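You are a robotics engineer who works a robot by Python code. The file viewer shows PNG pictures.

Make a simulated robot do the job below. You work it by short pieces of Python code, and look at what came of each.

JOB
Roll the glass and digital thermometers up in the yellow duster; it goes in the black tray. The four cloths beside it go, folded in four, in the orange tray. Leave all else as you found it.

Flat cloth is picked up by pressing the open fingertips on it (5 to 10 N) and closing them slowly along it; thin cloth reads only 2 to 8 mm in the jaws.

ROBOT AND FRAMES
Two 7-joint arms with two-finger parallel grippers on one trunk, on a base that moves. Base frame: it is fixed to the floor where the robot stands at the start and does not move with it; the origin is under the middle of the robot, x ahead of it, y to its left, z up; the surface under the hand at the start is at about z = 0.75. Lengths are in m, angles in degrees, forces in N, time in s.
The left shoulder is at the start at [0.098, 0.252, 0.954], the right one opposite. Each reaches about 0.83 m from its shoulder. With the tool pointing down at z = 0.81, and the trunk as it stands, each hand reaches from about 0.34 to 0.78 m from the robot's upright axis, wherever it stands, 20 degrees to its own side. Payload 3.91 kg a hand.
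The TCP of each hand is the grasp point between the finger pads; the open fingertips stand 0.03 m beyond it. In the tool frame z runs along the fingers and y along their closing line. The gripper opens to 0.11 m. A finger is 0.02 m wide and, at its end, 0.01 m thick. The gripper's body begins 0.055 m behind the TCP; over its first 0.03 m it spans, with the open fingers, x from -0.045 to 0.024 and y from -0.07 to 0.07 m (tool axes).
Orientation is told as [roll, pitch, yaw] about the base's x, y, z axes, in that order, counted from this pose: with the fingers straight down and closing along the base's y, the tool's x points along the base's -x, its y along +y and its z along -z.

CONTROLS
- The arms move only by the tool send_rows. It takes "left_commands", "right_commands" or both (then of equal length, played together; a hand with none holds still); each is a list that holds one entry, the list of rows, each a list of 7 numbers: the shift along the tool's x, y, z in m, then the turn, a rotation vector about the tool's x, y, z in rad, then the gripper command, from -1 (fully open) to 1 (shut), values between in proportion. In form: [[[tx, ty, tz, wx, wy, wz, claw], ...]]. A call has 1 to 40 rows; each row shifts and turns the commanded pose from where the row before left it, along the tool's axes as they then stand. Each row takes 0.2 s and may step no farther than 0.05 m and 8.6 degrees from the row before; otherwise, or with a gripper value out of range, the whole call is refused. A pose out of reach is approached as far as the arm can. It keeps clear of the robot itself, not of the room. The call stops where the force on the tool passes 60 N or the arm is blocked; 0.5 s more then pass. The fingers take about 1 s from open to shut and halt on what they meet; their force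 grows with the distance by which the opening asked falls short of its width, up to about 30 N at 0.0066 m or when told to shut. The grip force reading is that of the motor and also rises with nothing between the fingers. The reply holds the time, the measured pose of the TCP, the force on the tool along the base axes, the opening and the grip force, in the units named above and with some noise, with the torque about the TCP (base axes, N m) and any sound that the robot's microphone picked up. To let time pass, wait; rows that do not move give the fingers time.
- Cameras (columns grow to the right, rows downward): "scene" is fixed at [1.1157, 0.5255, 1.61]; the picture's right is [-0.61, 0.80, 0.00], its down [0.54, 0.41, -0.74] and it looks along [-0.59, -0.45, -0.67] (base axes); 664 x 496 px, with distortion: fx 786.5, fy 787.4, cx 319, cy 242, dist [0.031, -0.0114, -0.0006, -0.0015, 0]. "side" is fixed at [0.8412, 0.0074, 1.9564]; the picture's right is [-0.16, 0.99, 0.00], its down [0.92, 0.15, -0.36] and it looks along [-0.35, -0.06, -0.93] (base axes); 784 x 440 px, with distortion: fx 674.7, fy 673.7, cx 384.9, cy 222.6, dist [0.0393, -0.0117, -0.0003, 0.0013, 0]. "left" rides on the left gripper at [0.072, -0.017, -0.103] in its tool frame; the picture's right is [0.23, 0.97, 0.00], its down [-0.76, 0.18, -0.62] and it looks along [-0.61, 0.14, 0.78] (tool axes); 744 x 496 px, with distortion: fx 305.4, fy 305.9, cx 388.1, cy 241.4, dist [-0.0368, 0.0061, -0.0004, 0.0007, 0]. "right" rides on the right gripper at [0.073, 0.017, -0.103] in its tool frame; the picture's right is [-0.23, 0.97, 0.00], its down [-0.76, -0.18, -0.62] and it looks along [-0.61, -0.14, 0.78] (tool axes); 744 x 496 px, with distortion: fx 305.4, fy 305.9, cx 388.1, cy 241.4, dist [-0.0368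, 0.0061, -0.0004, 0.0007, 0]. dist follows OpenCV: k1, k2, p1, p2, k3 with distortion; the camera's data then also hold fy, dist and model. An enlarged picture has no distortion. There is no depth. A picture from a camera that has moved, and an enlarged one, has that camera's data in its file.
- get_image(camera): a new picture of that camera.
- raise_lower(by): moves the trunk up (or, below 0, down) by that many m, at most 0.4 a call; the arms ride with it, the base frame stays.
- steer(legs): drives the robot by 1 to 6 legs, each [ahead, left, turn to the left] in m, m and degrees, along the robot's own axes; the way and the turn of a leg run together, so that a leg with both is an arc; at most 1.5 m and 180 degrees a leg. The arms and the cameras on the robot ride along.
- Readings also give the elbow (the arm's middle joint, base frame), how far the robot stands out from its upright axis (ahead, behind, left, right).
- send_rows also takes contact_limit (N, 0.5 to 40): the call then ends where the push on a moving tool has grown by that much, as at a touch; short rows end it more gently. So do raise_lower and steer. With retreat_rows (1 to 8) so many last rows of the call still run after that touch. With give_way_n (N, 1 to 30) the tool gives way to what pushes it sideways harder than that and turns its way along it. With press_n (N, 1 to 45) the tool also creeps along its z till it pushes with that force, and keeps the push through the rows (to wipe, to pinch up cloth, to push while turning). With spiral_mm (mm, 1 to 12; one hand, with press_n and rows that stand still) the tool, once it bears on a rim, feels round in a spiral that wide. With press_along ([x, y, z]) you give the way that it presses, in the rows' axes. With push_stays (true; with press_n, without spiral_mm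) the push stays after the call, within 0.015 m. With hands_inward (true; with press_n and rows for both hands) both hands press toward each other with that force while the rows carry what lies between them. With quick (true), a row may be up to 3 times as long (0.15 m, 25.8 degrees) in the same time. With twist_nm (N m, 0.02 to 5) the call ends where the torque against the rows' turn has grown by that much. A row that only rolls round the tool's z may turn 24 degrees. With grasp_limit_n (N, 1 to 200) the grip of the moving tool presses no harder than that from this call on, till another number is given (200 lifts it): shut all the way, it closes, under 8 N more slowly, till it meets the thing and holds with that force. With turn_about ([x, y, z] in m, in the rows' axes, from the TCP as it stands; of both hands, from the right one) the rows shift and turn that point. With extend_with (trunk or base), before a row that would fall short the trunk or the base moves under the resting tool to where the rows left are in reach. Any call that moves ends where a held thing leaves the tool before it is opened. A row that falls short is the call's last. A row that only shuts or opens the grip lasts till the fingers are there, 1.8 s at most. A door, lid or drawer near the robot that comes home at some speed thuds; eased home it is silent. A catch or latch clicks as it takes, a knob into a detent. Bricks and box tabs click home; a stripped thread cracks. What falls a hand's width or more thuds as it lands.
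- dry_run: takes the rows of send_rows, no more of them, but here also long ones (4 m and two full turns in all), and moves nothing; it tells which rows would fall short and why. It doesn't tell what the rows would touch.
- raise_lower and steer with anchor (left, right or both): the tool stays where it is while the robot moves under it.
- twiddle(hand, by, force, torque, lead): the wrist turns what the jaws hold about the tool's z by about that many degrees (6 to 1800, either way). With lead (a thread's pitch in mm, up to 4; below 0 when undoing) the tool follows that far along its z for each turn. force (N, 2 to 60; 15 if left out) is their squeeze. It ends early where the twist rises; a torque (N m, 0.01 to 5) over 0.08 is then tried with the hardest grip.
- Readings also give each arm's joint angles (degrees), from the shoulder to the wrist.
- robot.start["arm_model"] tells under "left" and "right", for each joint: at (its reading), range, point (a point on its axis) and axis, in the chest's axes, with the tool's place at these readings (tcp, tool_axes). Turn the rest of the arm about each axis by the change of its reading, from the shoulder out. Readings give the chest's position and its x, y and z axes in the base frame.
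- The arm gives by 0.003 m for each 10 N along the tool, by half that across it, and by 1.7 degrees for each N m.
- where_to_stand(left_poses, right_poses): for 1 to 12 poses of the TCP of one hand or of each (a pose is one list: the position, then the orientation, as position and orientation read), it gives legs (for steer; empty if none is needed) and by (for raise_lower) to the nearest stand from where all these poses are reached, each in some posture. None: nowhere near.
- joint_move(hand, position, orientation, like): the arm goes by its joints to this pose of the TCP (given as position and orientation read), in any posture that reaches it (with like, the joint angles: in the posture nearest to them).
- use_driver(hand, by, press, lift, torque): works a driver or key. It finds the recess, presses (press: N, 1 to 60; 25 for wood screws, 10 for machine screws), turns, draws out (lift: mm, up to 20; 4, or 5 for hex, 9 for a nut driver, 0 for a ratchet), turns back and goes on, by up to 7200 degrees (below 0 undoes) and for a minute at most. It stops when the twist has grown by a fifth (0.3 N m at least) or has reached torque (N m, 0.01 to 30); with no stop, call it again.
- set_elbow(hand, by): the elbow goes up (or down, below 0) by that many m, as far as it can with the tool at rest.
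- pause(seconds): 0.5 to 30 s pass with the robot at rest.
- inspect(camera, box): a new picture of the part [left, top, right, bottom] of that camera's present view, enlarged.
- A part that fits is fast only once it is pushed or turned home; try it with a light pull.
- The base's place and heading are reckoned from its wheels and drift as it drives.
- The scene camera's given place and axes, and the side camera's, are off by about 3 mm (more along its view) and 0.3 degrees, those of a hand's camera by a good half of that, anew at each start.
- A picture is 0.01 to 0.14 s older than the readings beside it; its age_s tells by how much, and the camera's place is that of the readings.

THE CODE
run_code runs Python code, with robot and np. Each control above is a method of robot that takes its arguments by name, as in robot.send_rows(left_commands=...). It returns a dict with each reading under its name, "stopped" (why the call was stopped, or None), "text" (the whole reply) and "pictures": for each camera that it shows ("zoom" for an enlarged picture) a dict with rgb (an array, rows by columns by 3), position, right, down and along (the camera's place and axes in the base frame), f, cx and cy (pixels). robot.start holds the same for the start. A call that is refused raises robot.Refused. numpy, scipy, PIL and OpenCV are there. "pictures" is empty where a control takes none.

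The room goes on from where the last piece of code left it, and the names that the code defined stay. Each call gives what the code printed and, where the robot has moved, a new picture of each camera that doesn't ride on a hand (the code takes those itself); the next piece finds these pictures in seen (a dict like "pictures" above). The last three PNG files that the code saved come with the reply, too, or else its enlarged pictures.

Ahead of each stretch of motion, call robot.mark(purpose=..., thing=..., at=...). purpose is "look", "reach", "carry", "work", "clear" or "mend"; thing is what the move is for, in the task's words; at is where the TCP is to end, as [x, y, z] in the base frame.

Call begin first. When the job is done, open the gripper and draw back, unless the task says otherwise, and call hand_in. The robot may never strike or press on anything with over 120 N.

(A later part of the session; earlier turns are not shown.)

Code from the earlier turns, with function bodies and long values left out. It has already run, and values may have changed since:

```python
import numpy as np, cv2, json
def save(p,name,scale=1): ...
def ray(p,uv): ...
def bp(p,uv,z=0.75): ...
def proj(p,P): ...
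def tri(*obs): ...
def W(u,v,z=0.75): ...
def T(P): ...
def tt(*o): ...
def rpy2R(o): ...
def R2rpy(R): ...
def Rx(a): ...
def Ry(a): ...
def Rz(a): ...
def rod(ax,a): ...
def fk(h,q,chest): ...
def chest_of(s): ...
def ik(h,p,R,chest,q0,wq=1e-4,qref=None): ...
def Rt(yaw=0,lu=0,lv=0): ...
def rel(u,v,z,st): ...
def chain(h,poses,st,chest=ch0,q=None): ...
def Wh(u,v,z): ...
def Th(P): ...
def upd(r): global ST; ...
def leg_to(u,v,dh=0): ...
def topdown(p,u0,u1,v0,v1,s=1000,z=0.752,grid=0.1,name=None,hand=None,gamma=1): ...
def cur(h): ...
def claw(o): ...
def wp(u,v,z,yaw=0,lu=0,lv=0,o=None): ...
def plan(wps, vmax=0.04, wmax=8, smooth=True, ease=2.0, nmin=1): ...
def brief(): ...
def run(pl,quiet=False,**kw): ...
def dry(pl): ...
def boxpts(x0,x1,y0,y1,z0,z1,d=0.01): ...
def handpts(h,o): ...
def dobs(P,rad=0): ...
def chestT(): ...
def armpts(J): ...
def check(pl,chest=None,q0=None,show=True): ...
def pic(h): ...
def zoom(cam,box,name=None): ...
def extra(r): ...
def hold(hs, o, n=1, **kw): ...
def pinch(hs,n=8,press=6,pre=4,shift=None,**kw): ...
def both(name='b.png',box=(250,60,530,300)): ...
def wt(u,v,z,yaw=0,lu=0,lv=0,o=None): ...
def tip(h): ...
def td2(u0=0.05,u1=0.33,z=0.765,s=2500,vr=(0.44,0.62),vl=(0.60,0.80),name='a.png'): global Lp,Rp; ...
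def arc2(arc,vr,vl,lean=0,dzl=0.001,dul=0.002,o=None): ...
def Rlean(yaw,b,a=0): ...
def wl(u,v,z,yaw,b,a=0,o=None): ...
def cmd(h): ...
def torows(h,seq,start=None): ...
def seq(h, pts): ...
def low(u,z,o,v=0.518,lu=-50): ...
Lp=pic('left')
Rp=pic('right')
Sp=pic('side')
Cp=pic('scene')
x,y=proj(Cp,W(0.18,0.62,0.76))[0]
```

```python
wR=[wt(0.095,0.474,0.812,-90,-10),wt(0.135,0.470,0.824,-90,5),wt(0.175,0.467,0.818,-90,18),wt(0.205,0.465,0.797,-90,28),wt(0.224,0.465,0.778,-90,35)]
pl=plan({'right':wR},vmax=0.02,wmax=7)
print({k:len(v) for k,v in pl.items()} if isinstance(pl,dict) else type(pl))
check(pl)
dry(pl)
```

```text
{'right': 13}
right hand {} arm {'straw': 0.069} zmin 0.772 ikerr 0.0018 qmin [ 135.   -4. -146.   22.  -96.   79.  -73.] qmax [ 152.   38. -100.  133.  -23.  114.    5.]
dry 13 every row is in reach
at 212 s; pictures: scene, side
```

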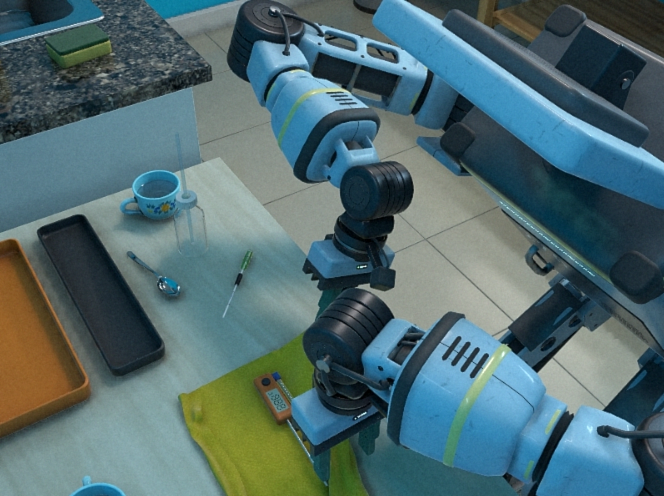

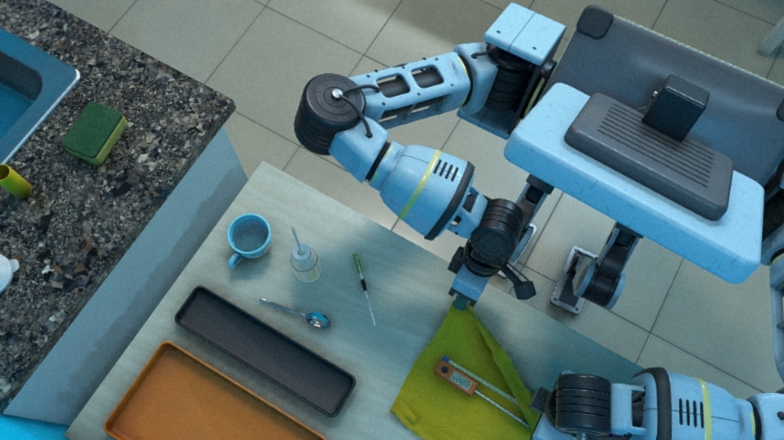

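```python
robot.mark(purpose='work',thing='yellow duster',at=list(map(float,Wh(0.24,0.465,0.80))))
wR=[wt(0.095,0.474,0.812,-90,-10),wt(0.135,0.470,0.824,-90,5),wt(0.175,0.467,0.818,-90,17),wt(0.205,0.465,0.797,-90,26),wt(0.224,0.465,0.778,-90,32)]
pl=plan({'right':wR},vmax=0.02,wmax=7)
r=run(pl)
Lp=pic('left'); Rp=pic('right')
save(Lp,'l.png',1.5); save(Rp,'r.png',1.5)
```

```text
rows 13 t 215.4
L uvz [0.1741 0.6806 0.8497] rpy [  0.2  -0.2 -90. ] F [0.3, 0.5, 0.1] open 0.051 grip 0.1 q [141  22 -93  90 102 -92 -22] elb [0.03 0.95 1.02]
R uvz [0.2398 0.4657 0.8032] rpy [-32.1   0.  -89.8] F [-0.5, 0.4, 0.1] open 0.0017 grip 29.3 q [ 133    4 -104   31  -61  116  -62] elb [0.05 0.36 0.97]
at 215 s; pictures: scene, side, l.png, r.png
```

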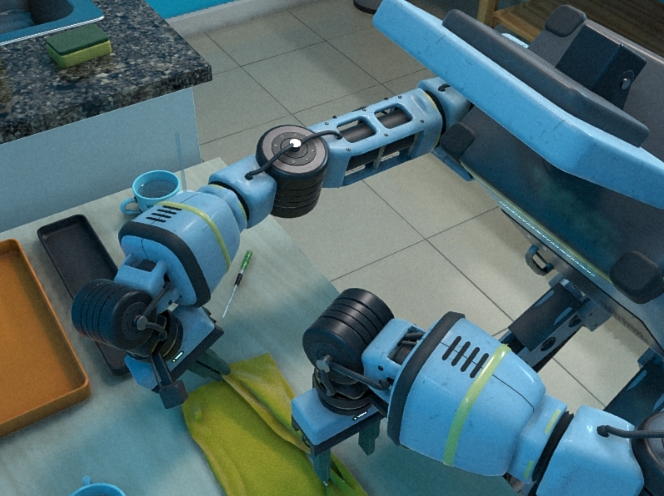

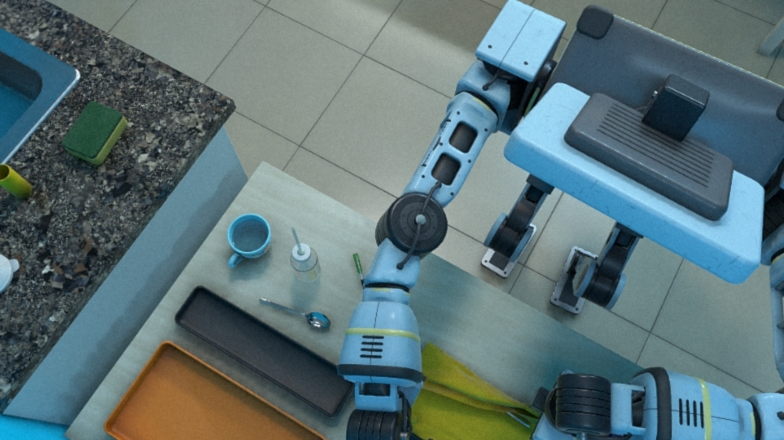

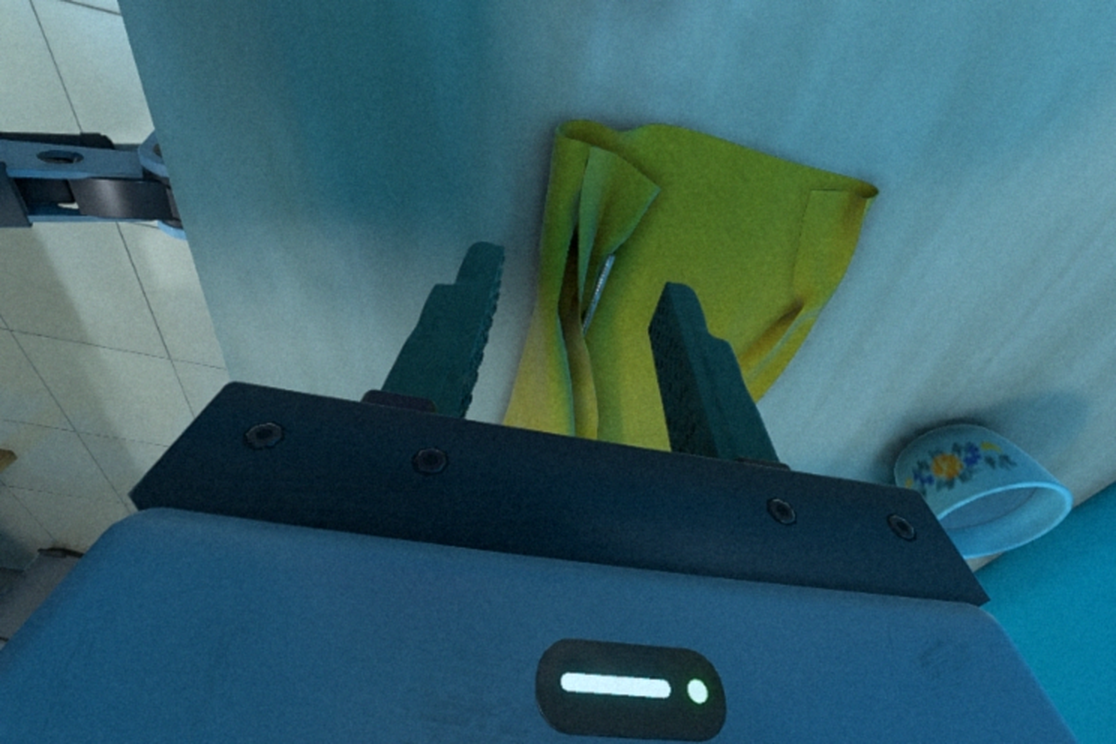

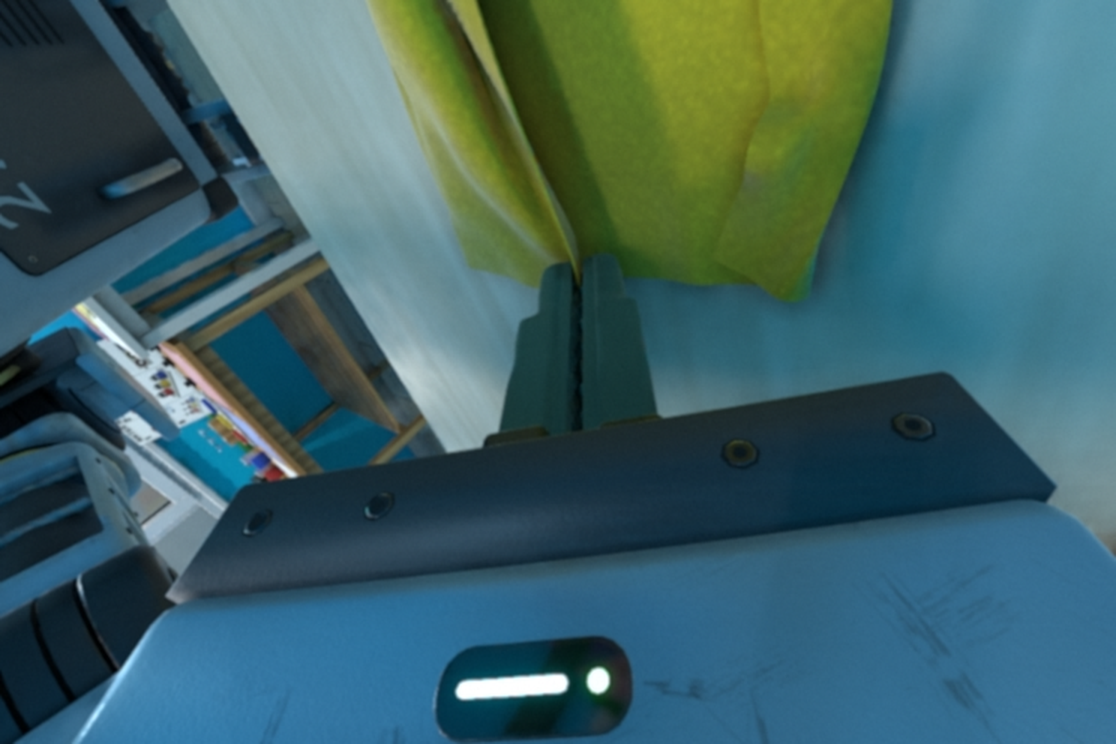

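```python
td2(0.08,0.33,0.765,3000,(0.44,0.62),(0.58,0.76))
Cp=pic('scene')
x,y=proj(Cp,W(0.18,0.57,0.76))[0]
z2=zoom('scene',[int(x-110),int(y-90),int(x+110),int(min(495,y+80))],'z2.png')
z1=zoom('left',[300,60,500,300],'z1.png')
```

```text
at 215 s; pictures: a.png, z2.png, z1.png
```

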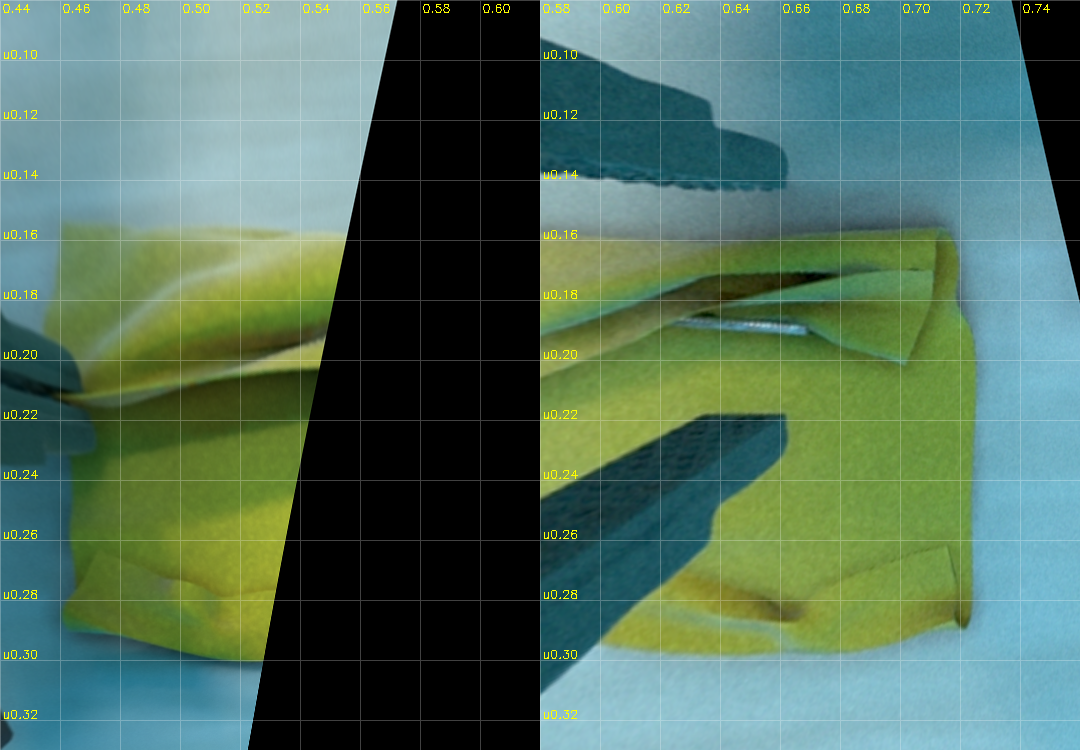

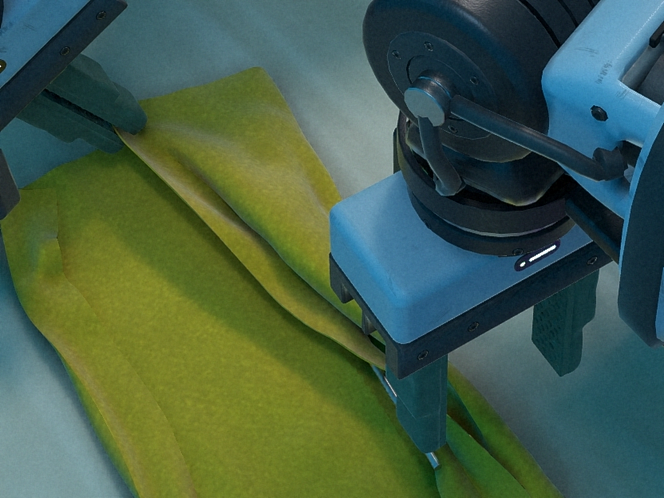

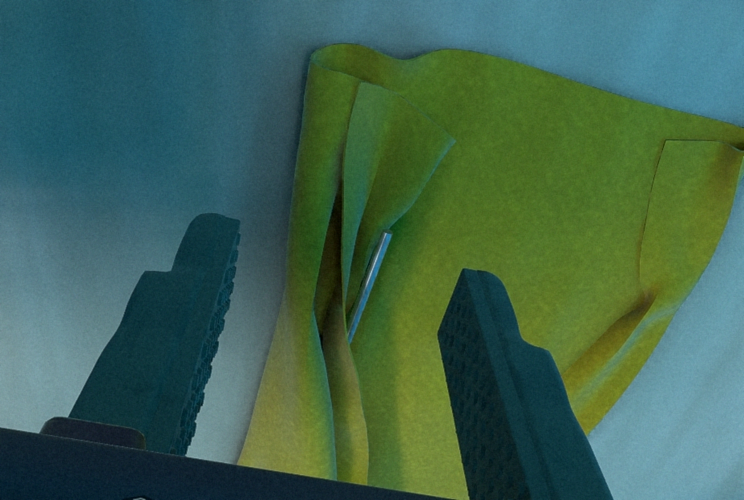

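```python
from PIL import Image, ImageDraw
Cp=pic('scene')
x,y=proj(Cp,W(0.18,0.65,0.765))[0]; print(x,y)
z2=zoom('scene',[int(x-60),405,int(x+60),495],'z2.png')
z1=zoom('left',[340,70,460,250],'z1.png')
print(z1['rgb'].shape,z2['rgb'].shape)
```

```text
325.9501628572056 467.963696312716
(500, 744, 3) (498, 664, 3)
at 215 s; pictures: z2.png, z1.png
```

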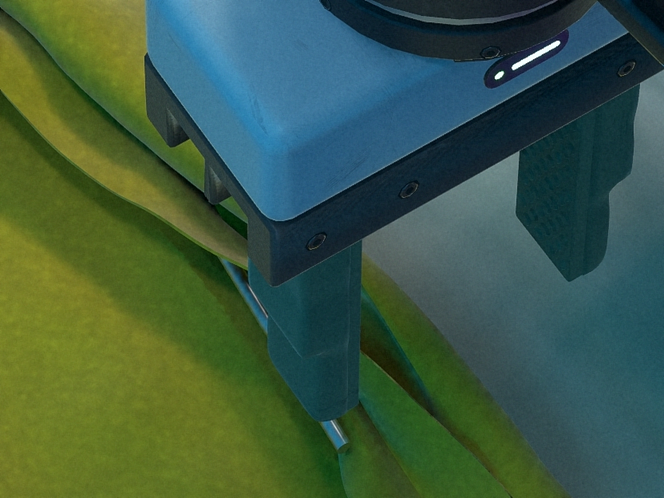

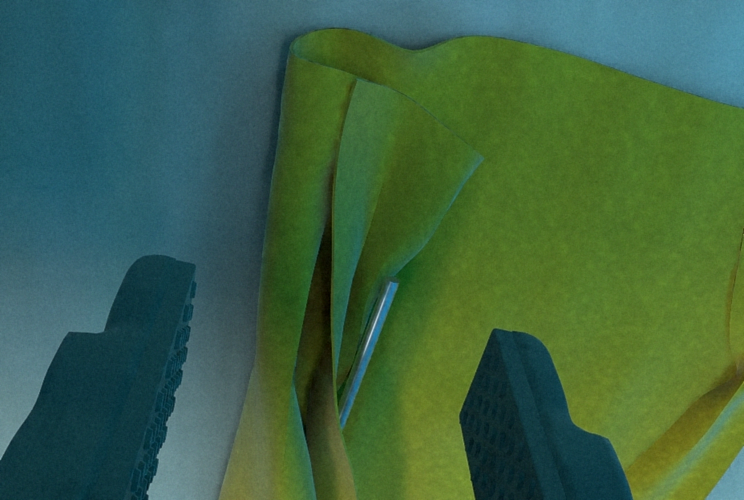

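```python
def ray(p,uv):
    a=bp(p,uv,0.70); b=np.array(p['position']); a=np.array(a).reshape(-1)
    d=a-b; return b,d/np.linalg.norm(d)
def atz(p,uv,z):
    b,d=ray(p,uv); return b+d*(z-b[2])/d[2]
# probe tip in both
for z in (0.76,0.765,0.77):
    print(z,np.round(Th(atz(z1,(393,282),z)),4),np.round(T(atz(z2,(345,449),z)),4))
im=Image.fromarray(z2['rgb']).resize((1328,996)); dr=ImageDraw.Draw(im)
ptip_h=Th(atz(z1,(393,282),0.762)); ptip_s=T(atz(z2,(345,449),0.7665)); off=np.array(ptip_s)-np.array(ptip_h); print(off)
for uv,c in [((357,80),'red'),((337,165),'red'),((331,250),'red'),((332,330),'red'),((337,410),'red'),((353,480),'red'),((327,215),'cyan'),((305,300),'cyan'),((294,385),'cyan'),((312,480),'cyan')]:
    for z in (0.76,0.765,0.77,0.775,0.78,0.785,0.79):
        q=np.array(Th(atz(z1,uv,z)))
        x,y=proj(z2,W(*(q+off)))[0]*2
        dr.ellipse([x-3,y-3,x+3,y+3],fill=c)
        if z in(0.76,0.79): dr.text((x+5,y),'%.3f %d'%(z,uv[1]),fill='white')
im.save('a.png')
```

```text
Traceback (most recent call last):
  File "code94", line 2, in ray
    a=bp(p,uv,0.70); b=np.array(p['position']); a=np.array(a).reshape(-1)
  File "code3", line 11, in bp
    D=ray(p,uv); o=np.array(p['position'])
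  File "code94", line 2, in ray
    a=bp(p,uv,0.70); b=np.array(p['position']); a=np.array(a).reshape(-1)
  File "code3", line 11, in bp
    D=ray(p,uv); o=np.array(p['position'])
RecursionError: maximum recursion depth exceeded
at 215 s; pictures: none, as the robot has not moved
```

```python
import dis, cv2
print(Lp.keys(), z1.keys())
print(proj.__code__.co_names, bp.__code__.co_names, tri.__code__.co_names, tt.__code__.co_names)
dis.dis(bp)
dis.dis(tri)
```

```text
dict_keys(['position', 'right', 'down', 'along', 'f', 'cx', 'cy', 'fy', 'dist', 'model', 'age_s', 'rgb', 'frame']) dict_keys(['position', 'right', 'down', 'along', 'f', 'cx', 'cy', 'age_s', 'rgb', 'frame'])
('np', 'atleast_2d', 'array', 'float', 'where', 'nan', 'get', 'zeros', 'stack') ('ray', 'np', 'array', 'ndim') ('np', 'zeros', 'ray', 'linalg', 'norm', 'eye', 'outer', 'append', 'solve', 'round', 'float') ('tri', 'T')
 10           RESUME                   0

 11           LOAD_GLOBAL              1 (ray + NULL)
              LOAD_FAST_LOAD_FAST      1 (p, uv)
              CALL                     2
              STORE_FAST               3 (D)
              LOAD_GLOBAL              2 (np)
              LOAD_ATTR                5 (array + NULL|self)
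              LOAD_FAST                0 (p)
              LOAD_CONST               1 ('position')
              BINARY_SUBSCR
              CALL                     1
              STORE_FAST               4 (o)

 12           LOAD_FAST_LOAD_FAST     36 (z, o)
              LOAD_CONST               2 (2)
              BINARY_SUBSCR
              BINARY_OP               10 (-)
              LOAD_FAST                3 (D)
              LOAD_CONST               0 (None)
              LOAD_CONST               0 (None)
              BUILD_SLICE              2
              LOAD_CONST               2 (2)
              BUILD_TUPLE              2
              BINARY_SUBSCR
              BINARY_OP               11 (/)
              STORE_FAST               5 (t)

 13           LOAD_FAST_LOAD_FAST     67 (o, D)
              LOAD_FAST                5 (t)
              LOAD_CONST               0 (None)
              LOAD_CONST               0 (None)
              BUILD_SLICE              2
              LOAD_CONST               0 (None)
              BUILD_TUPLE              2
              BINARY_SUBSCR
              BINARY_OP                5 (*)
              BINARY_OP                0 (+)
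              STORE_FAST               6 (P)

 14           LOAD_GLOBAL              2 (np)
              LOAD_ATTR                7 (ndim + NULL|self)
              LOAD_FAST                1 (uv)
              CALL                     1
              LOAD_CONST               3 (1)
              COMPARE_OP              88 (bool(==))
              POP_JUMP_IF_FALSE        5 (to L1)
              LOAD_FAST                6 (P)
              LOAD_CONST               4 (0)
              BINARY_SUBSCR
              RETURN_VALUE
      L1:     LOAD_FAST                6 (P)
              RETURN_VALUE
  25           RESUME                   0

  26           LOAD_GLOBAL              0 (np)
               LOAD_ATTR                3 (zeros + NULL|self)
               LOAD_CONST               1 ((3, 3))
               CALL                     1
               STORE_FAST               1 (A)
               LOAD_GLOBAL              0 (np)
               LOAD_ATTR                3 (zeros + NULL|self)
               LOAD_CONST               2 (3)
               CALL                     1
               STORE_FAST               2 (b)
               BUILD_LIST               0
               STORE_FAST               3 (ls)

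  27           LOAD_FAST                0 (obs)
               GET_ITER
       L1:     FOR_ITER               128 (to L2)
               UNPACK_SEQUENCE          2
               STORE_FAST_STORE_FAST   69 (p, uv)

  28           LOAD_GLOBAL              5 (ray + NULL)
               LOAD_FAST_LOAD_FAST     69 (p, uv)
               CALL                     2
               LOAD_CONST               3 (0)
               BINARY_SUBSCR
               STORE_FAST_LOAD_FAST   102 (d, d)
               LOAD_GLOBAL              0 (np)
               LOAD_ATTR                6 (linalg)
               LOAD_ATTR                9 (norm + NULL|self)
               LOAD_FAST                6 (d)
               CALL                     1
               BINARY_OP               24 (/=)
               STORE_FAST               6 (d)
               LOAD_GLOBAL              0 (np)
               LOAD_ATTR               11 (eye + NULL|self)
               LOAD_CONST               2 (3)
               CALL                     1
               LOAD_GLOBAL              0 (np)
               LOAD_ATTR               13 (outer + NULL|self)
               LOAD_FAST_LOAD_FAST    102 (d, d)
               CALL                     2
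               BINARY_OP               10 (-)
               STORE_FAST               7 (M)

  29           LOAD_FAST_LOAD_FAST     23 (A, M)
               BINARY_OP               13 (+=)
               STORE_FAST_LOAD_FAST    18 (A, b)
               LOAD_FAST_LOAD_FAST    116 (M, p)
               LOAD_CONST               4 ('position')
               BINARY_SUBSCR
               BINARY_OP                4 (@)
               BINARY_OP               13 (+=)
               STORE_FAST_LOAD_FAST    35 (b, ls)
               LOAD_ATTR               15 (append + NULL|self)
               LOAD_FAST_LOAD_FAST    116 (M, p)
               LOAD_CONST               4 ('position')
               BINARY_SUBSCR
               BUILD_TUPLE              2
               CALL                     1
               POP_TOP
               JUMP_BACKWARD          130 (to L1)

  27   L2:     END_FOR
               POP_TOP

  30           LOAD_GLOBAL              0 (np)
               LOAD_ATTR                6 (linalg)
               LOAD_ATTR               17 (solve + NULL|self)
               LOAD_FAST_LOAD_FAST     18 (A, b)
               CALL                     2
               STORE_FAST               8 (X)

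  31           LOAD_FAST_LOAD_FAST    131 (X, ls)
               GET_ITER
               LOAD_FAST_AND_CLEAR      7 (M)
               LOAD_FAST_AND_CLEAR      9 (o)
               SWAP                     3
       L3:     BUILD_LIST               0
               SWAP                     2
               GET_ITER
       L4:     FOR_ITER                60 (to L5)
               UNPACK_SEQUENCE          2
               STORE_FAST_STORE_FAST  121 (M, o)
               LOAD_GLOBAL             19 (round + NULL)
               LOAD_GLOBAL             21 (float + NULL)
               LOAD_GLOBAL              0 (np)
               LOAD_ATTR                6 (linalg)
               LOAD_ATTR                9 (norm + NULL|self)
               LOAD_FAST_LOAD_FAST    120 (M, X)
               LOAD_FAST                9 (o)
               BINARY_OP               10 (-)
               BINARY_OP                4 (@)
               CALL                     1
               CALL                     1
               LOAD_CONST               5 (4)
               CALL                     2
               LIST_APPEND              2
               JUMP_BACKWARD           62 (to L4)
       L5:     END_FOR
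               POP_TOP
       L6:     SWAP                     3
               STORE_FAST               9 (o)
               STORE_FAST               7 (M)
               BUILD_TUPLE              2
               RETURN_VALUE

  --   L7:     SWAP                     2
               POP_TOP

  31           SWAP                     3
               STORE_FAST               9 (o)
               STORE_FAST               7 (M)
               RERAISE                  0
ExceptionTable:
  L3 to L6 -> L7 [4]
at 215 s; pictures: none, as the robot has not moved
```

```python
def ray(p,uv):
    uv=np.atleast_2d(np.array(uv,float))
    K=np.array([[p['f'],0,p['cx']],[0,p.get('fy',p['f']),p['cy']],[0,0,1.]])
    d=np.array(p.get('dist',np.zeros(5)),float)
    n=cv2.undistortPointsIter(uv.reshape(-1,1,2),K,d,None,None,(cv2.TERM_CRITERIA_COUNT|cv2.TERM_CRITERIA_EPS,40,1e-9)).reshape(-1,2)
    return n[:,:1]*np.array(p['right'])+n[:,1:]*np.array(p['down'])+np.array(p['along'])
for p in (Lp,Cp,z1):
    print(proj(p,bp(p,(30,40),0.76)),proj(p,bp(p,(600,400),0.76)))
for z in (0.76,0.765,0.77):
    print(z,np.round(Th(bp(z1,(393,282),z)),4),np.round(T(bp(z2,(345,449),z)),4))
im=Image.fromarray(z2['rgb']).resize((1328,996)); dr=ImageDraw.Draw(im)
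ptip_h=Th(bp(z1,(393,282),0.762)); ptip_s=T(bp(z2,(345,449),0.7665)); off_=np.array(ptip_s)-np.array(ptip_h); print(off_)
for uv,c in [((357,80),'red'),((337,165),'red'),((331,250),'red'),((332,330),'red'),((337,410),'red'),((353,480),'red'),((327,215),'cyan'),((305,300),'cyan'),((294,385),'cyan'),((312,480),'cyan')]:
    for z in (0.76,0.765,0.77,0.775,0.78,0.785,0.79):
        q=np.array(Th(bp(z1,uv,z)))
        x,y=proj(z2,W(*(q+off_)))[0]*2
        dr.ellipse([x-3,y-3,x+3,y+3],fill=c)
        if z in(0.76,0.79): dr.text((x+5,y),'%.3f %d'%(z,uv[1]),fill='white')
im.save('a.png')
```

```text
[[29.9934 39.9951]] [[600.031  399.9652]]
[[30.035  39.9656]] [[600.0711 399.9708]]
[[29.9974 39.976 ]] [[600.0265 399.9319]]
0.76 [0.1911 0.6659 0.76  ] [0.19   0.6691 0.76  ]
0.765 [0.1902 0.6682 0.765 ] [0.1916 0.6716 0.765 ]
0.77 [0.1893 0.6704 0.77  ] [0.1932 0.674  0.77  ]
[0.0013 0.0055 0.0045]
at 215 s; pictures: a.png
```

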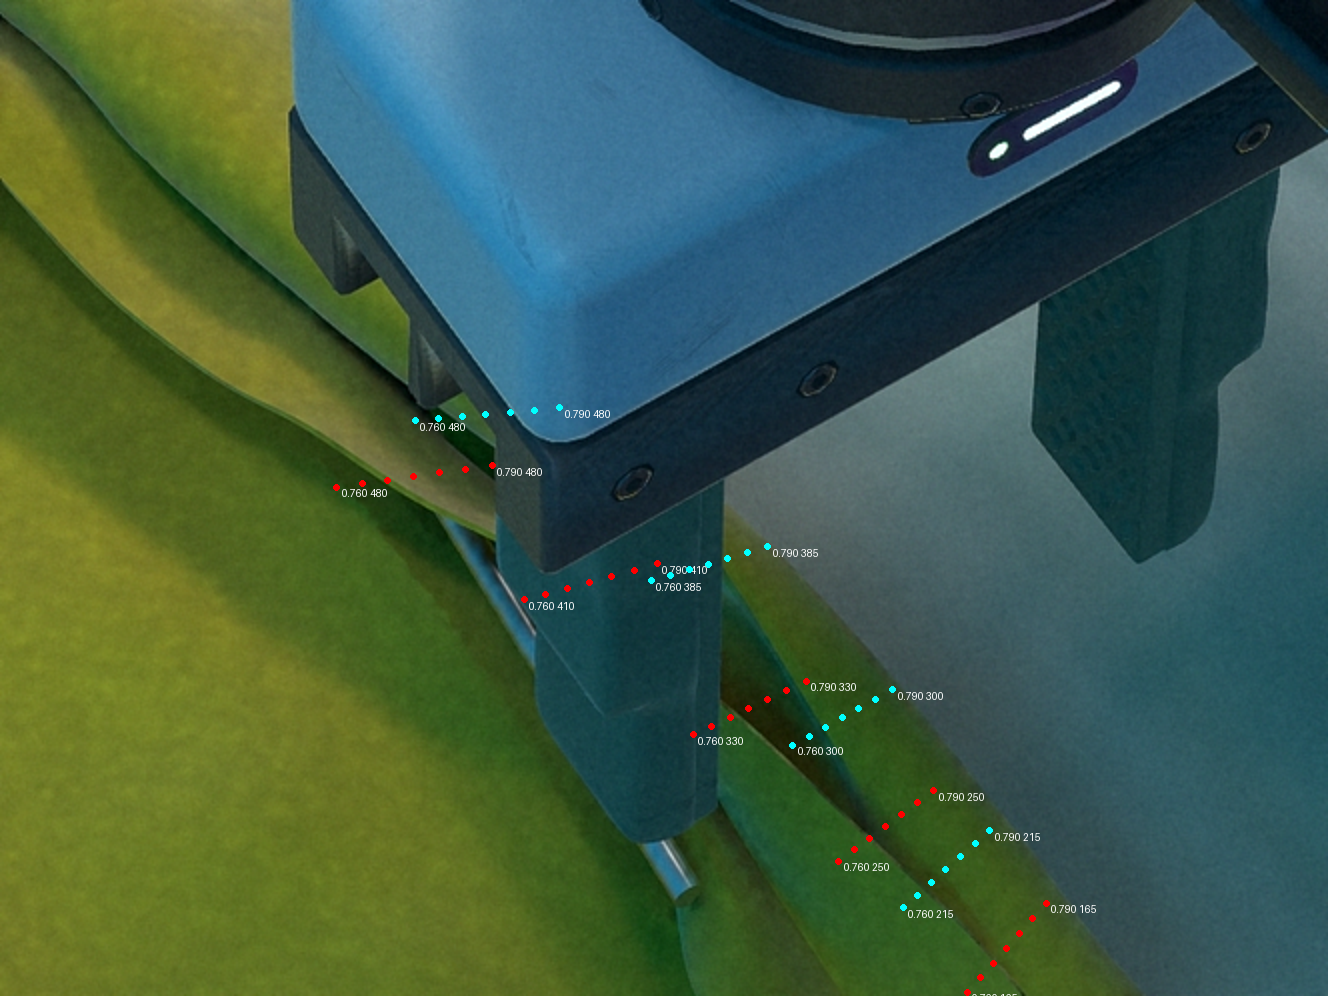

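```python
for uv in [(357,80),(337,165),(331,250),(332,330),(337,410),(353,480),(327,215),(305,300),(294,385),(312,480)]:
    print(uv,np.round(Th(bp(z1,uv,0.7725)),4))
robot.mark(purpose='reach',thing='yellow duster',at=list(map(float,Wh(0.195,0.655,0.799))))
pl=plan({'left':[wt(0.192,0.660,0.797,-90,0,0,0.046),wt(0.194,0.655,0.783,-90,0,0,0.046)]},vmax=0.015)
r=run(pl)
z1=zoom('left',[310,110,490,290],'z1.png')
Cp=pic('scene')
x,y=proj(Cp,W(0.18,0.65,0.765))[0]
z2=zoom('scene',[int(x-60),405,int(x+60),495],'z2.png')
```

```text
(357, 80) [0.1702 0.7121 0.7725]
(337, 165) [0.1701 0.6948 0.7725]
(331, 250) [0.1731 0.676  0.7725]
(332, 330) [0.1779 0.6561 0.7725]
(337, 410) [0.1843 0.6336 0.7725]
(353, 480) [0.1939 0.6118 0.7725]
(327, 215) [0.1704 0.6837 0.7725]
(305, 300) [0.1699 0.6624 0.7725]
(294, 385) [0.172  0.6386 0.7725]
(312, 480) [0.1829 0.6092 0.7725]
rows 6 t 217.1
L uvz [0.1941 0.6552 0.8125] rpy [  0.    0.2 -90. ] F [0.2, 0.4, 0.1] open 0.0451 grip 0.1 q [138  16 -95  82  99 -89 -24] elb [0.04 0.92 1.01]
R uvz [0.2399 0.4657 0.8034] rpy [-32.    0.  -89.8] F [-0.5, 0.3, 0.0] open 0.0017 grip 30.0 q [ 133    4 -104   31  -61  116  -62] elb [0.05 0.36 0.97]
at 217 s; pictures: scene, side, z1.png, z2.png
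```

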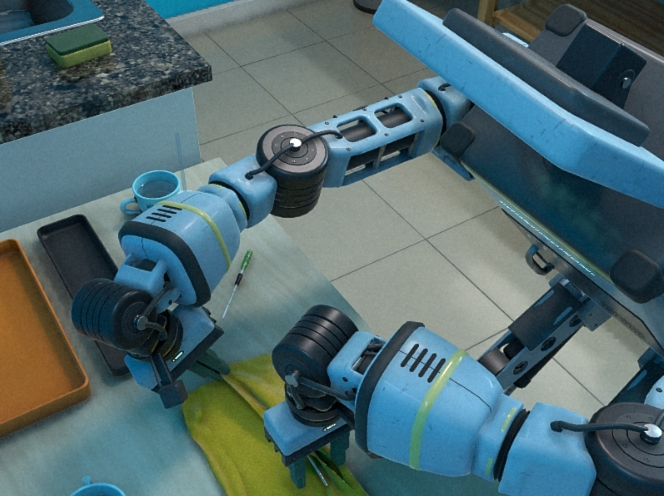

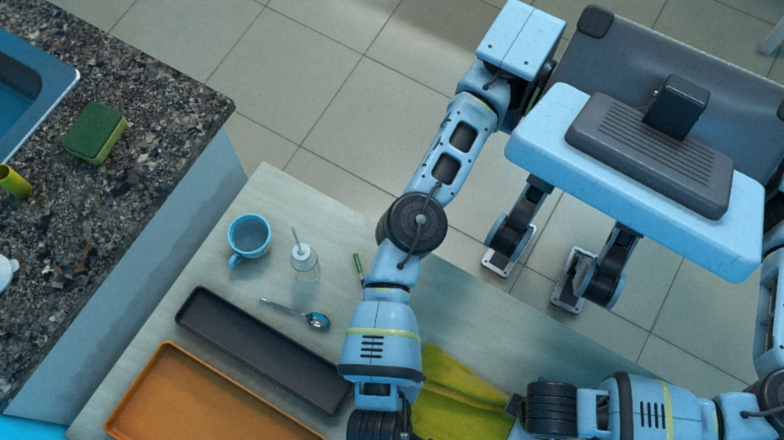

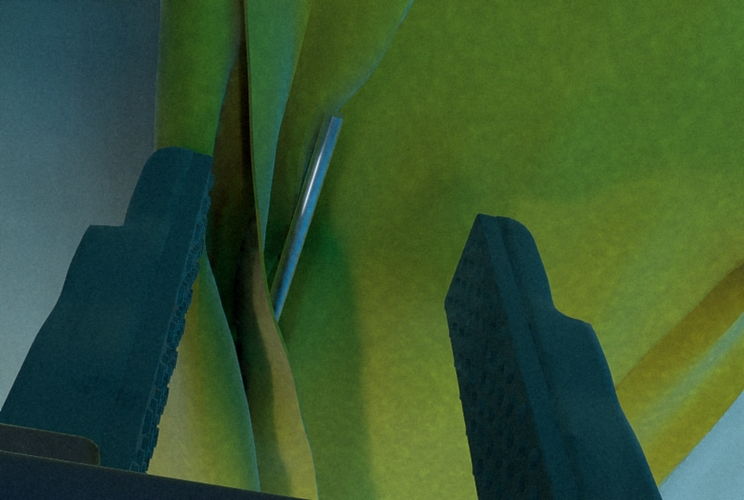

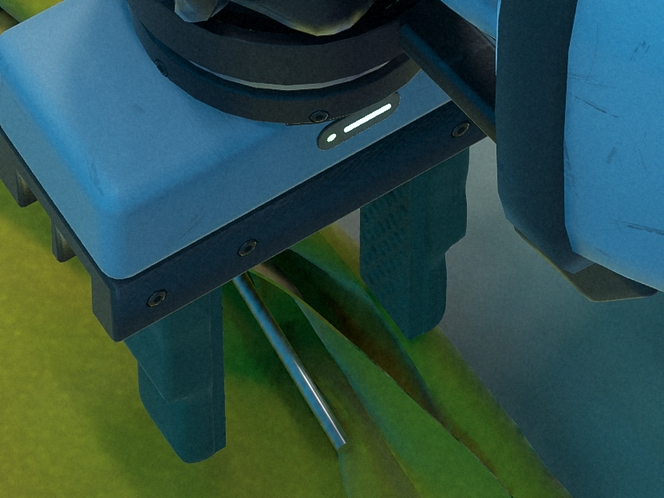

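```python
print('finger',np.round(Th(bp(z1,(213,156),0.7825)),4),np.round(Th(bp(z1,(477,214),0.7825)),4))
for uv in [(247,50),(250,130),(255,200),(264,260),(285,350),(310,440)]:
    print(uv,np.round(Th(bp(z1,uv,0.7725)),4))
print('probe',np.round(Th(bp(z1,(335,117),0.7645)),4),np.round(Th(bp(z1,(278,318),0.7645)),4))
print('ridge',np.round(Th(bp(z1,(206,255),0.775)),4),np.round(Th(bp(z1,(245,400),0.775)),4))
```

```text
finger [0.17   0.6636 0.7825] [0.2172 0.6633 0.7825]
(247, 50) [0.1724 0.679  0.7725]
(250, 130) [0.1752 0.6652 0.7725]
(255, 200) [0.1784 0.6518 0.7725]
(264, 260) [0.1824 0.6392 0.7725]
(285, 350) [0.1907 0.6181 0.7725]
(310, 440) [0.2015 0.5934 0.7725]
probe [0.1902 0.6679 0.7645] [0.1883 0.6204 0.7645]
ridge [0.1711 0.6393 0.775 ] [0.1845 0.6043 0.775 ]
at 217 s; pictures: none, as the robot has not moved
```

```python
pl=plan({'left':[wt(0.195,0.654,0.7688,-90,0,0,0.046)]},vmax=0.005,ease=1.0)
r=run(pl,contact_limit=2.5)
z1=zoom('left',[310,110,490,290],'z1.png')
```

```text
rows 4 t 218.2
L uvz [0.1951 0.6532 0.7995] rpy [  0.    0.2 -90. ] F [0.2, 0.4, 0.1] open 0.0451 grip 0.0 q [136  16 -96  82  98 -88 -24] elb [0.04 0.92 1.  ]
R uvz [0.24   0.4657 0.8033] rpy [-32.    0.  -89.8] F [-0.4, 0.3, -0.1] open 0.0017 grip 30.1 q [ 133    4 -104   31  -61  116  -62] elb [0.05 0.36 0.97]
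at 218 s; pictures: scene, side, z1.png
```

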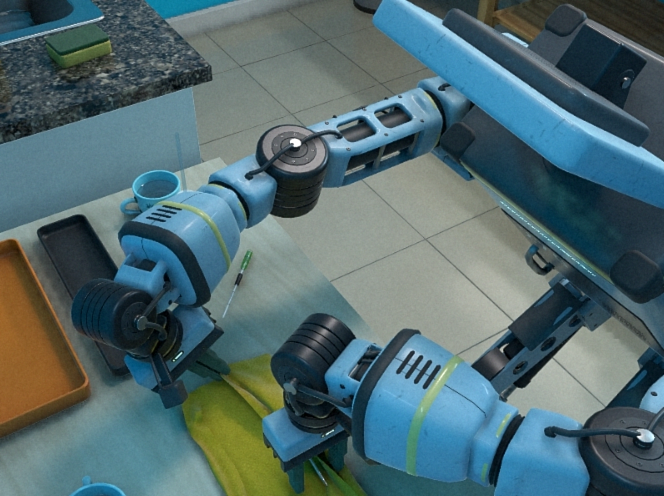

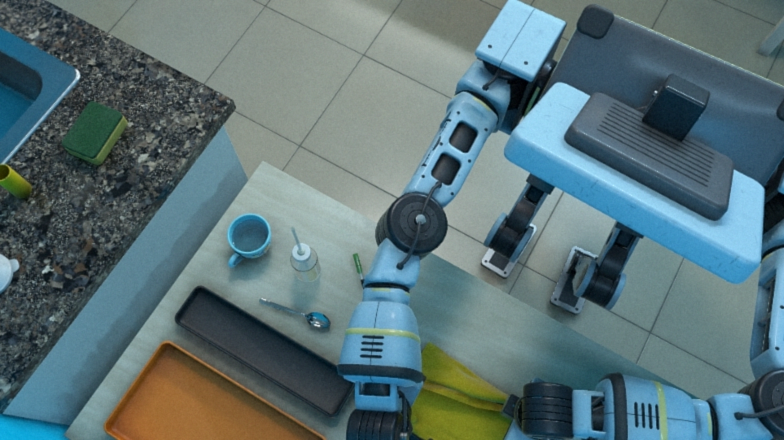

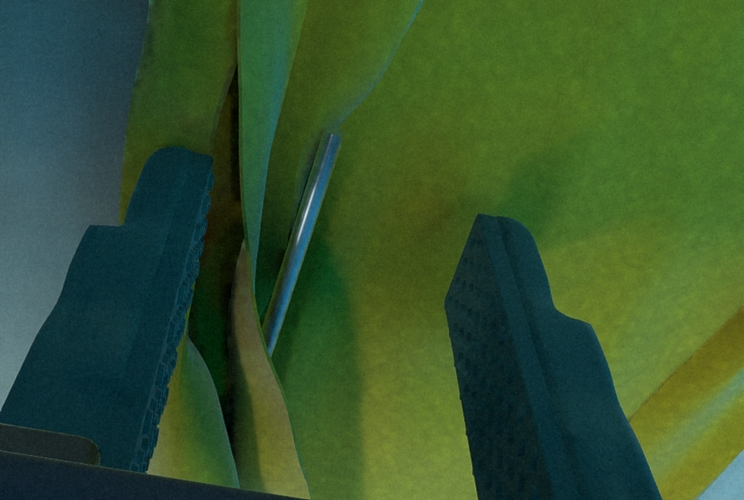

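```python
robot.mark(purpose='work',thing='yellow duster',at=list(map(float,Wh(0.2,0.654,0.80))))
pl=plan({'left':[wt(0.195,0.654,0.7682,-90,0,0,0.036),wt(0.196,0.654,0.7692,-90,0,0,0.024),wt(0.198,0.654,0.7697,-90,0,0,0.010),wt(0.200,0.654,0.7697,-90,0,0,0.0)]},vmax=0.002,ease=1.0,nmin=6)
print(len(pl['left']))
r=run(pl)
r=hold(['left'],0.0,1)
z1=zoom('left',[290,60,510,300],'z1.png')
```

```text
6
rows 6 t 219.9
L uvz [0.2003 0.6552 0.7998] rpy [ -0.3  -0.3 -89.9] F [-0.1, 0.3, 0.3] open 0.0014 grip 30.2 q [136  16 -96  81  98 -88 -25] elb [0.04 0.92 1.  ]
R uvz [0.24   0.4657 0.8034] rpy [-32.    0.  -89.8] F [-0.4, 0.3, 0.1] open 0.0017 grip 30.3 q [ 133    4 -104   31  -61  116  -62] elb [0.05 0.36 0.97]
at 220 s; pictures: scene, side, z1.png
```

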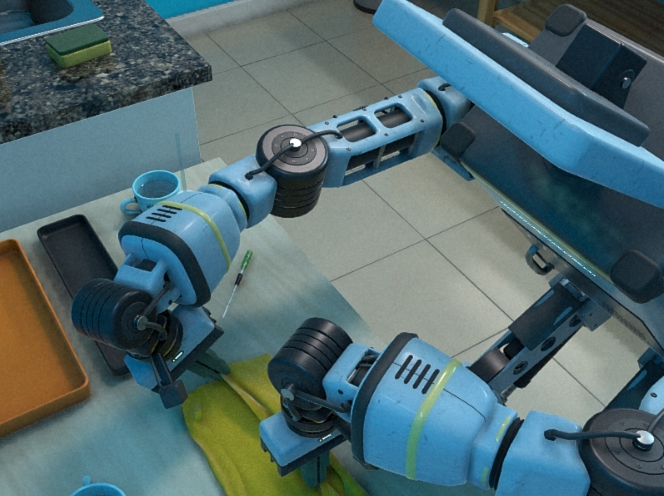

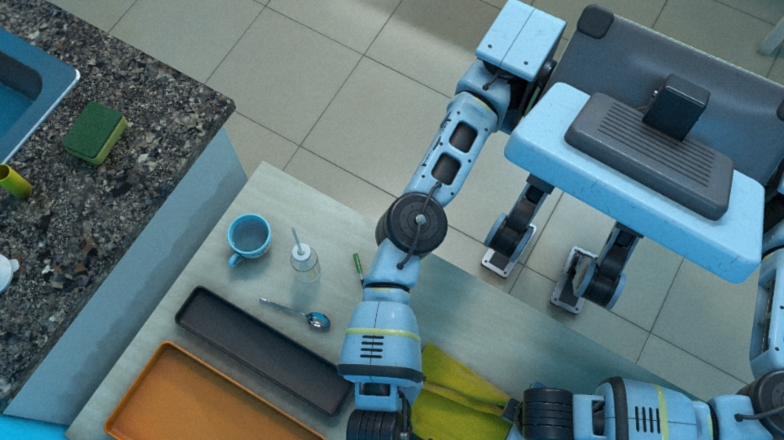

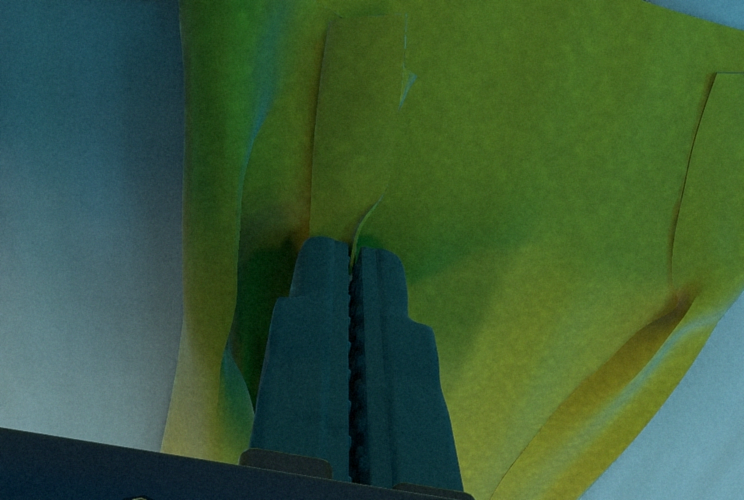

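```python
td2(0.10,0.33,0.765,3000,(0.44,0.60),(0.57,0.75))
Cp=pic('scene')
x,y=proj(Cp,W(0.18,0.57,0.76))[0]
z2=zoom('scene',[int(x-110),int(y-90),int(x+110),int(min(495,y+80))],'z2.png')
z1=zoom('left',[290,0,570,290],'z1.png')
```

```text
at 220 s; pictures: a.png, z2.png, z1.png
```

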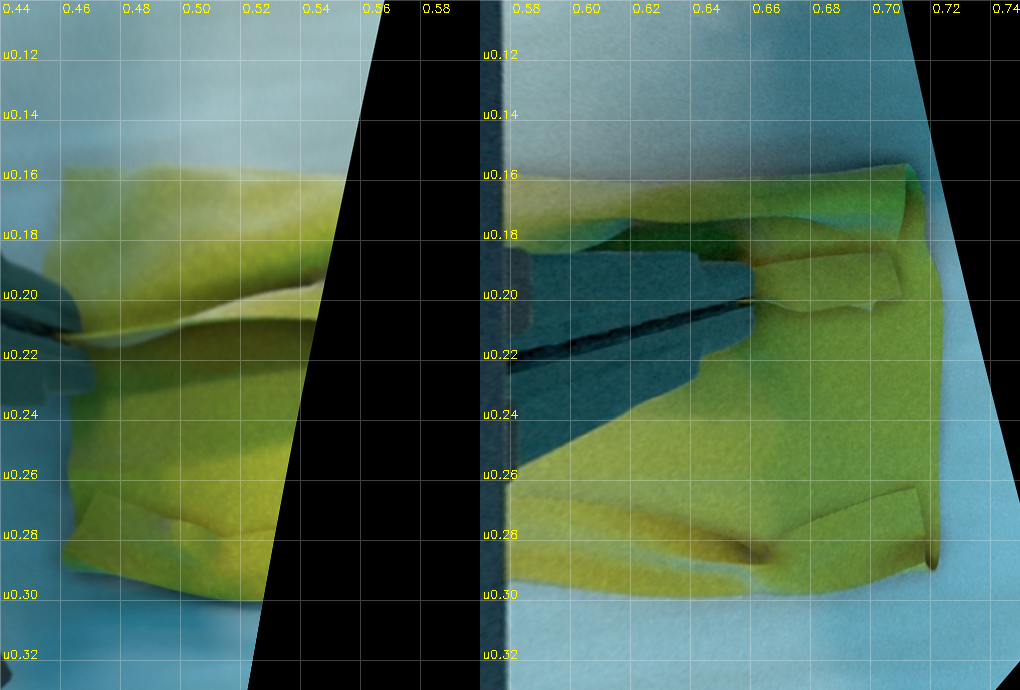

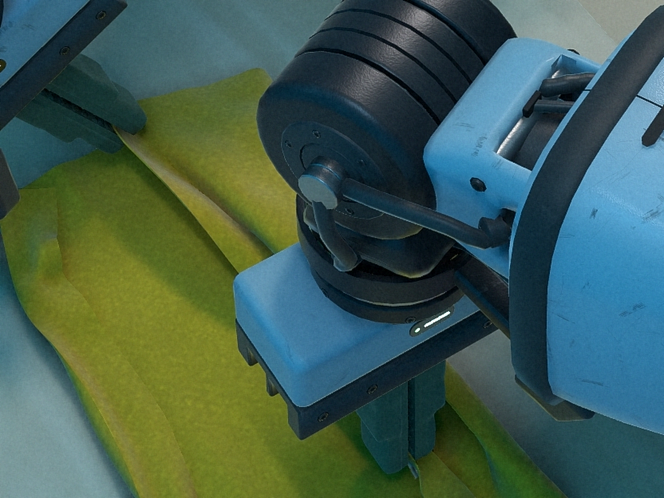

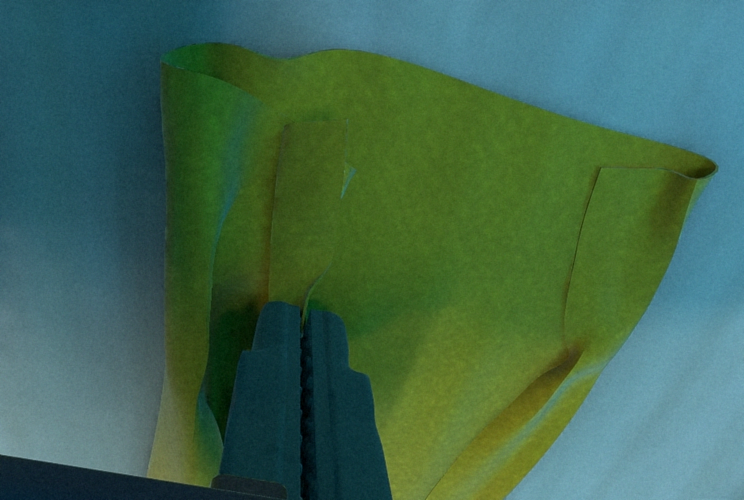

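```python
L_a=pic('left'); R_a=pic('right')
pl=plan({'left':[wt(0.209,0.656,0.776,-90,6),wt(0.222,0.658,0.769,-90,15)],'right':[wt(0.225,0.465,0.775,-90,32),wt(0.227,0.465,0.772,-90,32)]},vmax=0.01,wmax=5)
check(pl)
r=run(pl)
td2(0.10,0.33,0.765,3000,(0.44,0.60),(0.57,0.75))
```

```text
left hand {} arm {} zmin 0.766 ikerr 0.0000 qmin [ 133.    6.  -95.   54.   99. -100.  -41.] qmax [136.  15. -94.  80. 107. -88. -26.]
right hand {} arm {} zmin 0.767 ikerr 0.0000 qmin [ 134.    3. -112.   28.  -56.  114.  -64.] qmax [ 134.    4. -110.   31.  -55.  114.  -63.]
hand-hand 0.056
rows 6 t 221.7
L uvz [0.2293 0.6572 0.7981] rpy [-14.7   0.4 -90. ] F [-0.5, 0.4, 0.5] open 0.0014 grip 30.8 q [ 133    6  -94   54  106 -100  -41] elb [0.05 0.87 0.98]
R uvz [0.2423 0.4655 0.798 ] rpy [-32.    0.  -89.8] F [-0.3, 0.4, 0.2] open 0.0017 grip 30.2 q [ 132    3 -105   28  -62  116  -63] elb [0.05 0.37 0.97]
at 222 s; pictures: scene, side, a.png
```

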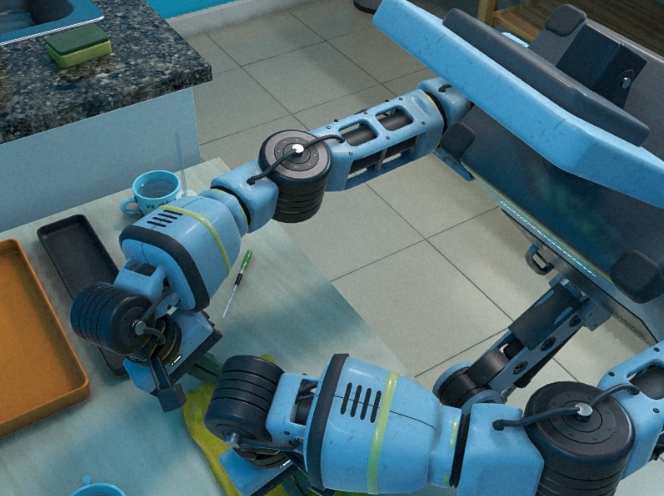

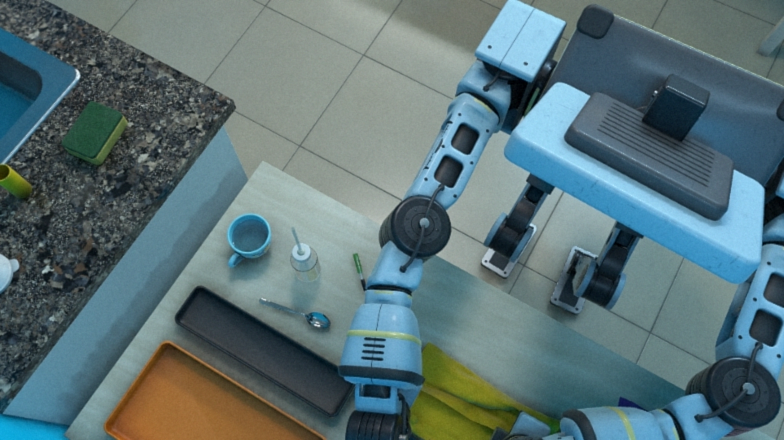

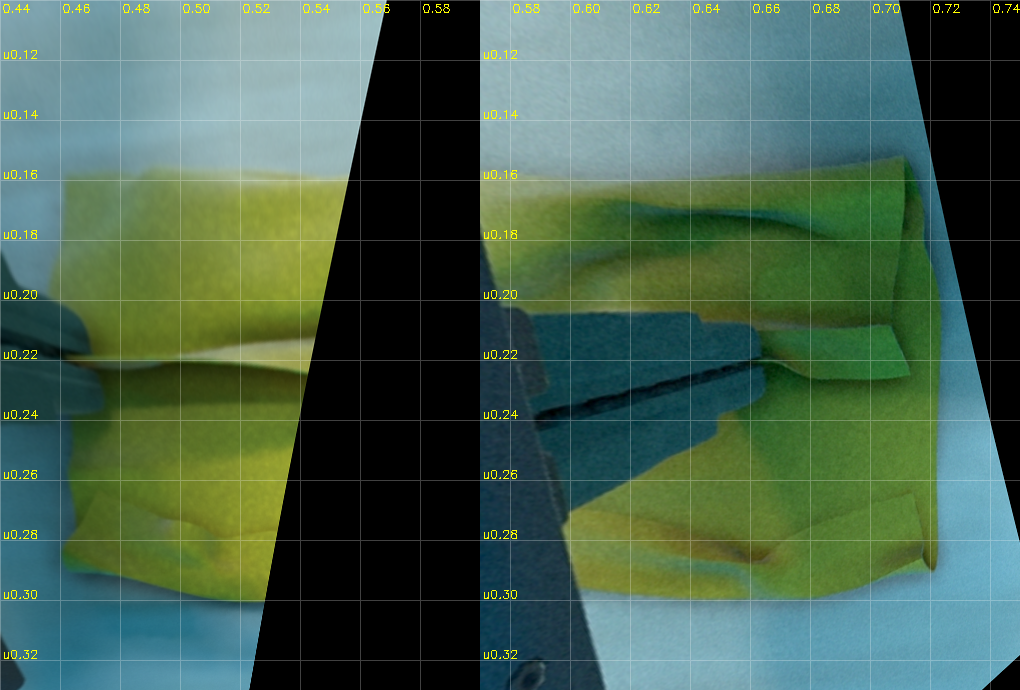

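```python
L_b=Lp; R_b=Rp
def lowp(u,v,z,o,lu,lv=0,yaw=-90):
    # lower (rear) finger's outer tip corner at (u,z); lu<0
    a=np.radians(-lu); d=o/2+0.009
    return wt(u+d*np.cos(a),v,z+d*np.sin(a),yaw,lu,lv,o)
robot.mark(purpose='reach',thing='yellow duster',at=list(map(float,Wh(0.26,0.665,0.81))))
r=hold(['left','right'],0.016,2)
wL=[wt(0.232,0.660,0.790,-90,12,0,0.02),wt(0.255,0.664,0.798,-90,-10,3,0.024),lowp(0.250,0.665,0.772,0.026,-35,4)]
wR=[wt(0.243,0.470,0.792,-90,27,0,0.02),wt(0.258,0.492,0.802,-90,-5,-3,0.024),lowp(0.250,0.506,0.772,0.026,-35,-4)]
pl=plan({'left':wL,'right':wR},vmax=0.02,wmax=8)
check(pl)
```

```text
left hand {} arm {} zmin 0.769 ikerr 0.0000 qmin [ 133.    6. -100.   54.   63. -100.  -41.] qmax [138.  24. -93.  99. 106. -71.  -9.]
right hand {} arm {} zmin 0.767 ikerr 0.0000 qmin [ 134.    0. -119.   24. -110.   56.  -66.] qmax [ 152.   26. -111.  103.  -55.  114.   -5.]
hand-hand 0.036
at 223 s; pictures: scene, side
```

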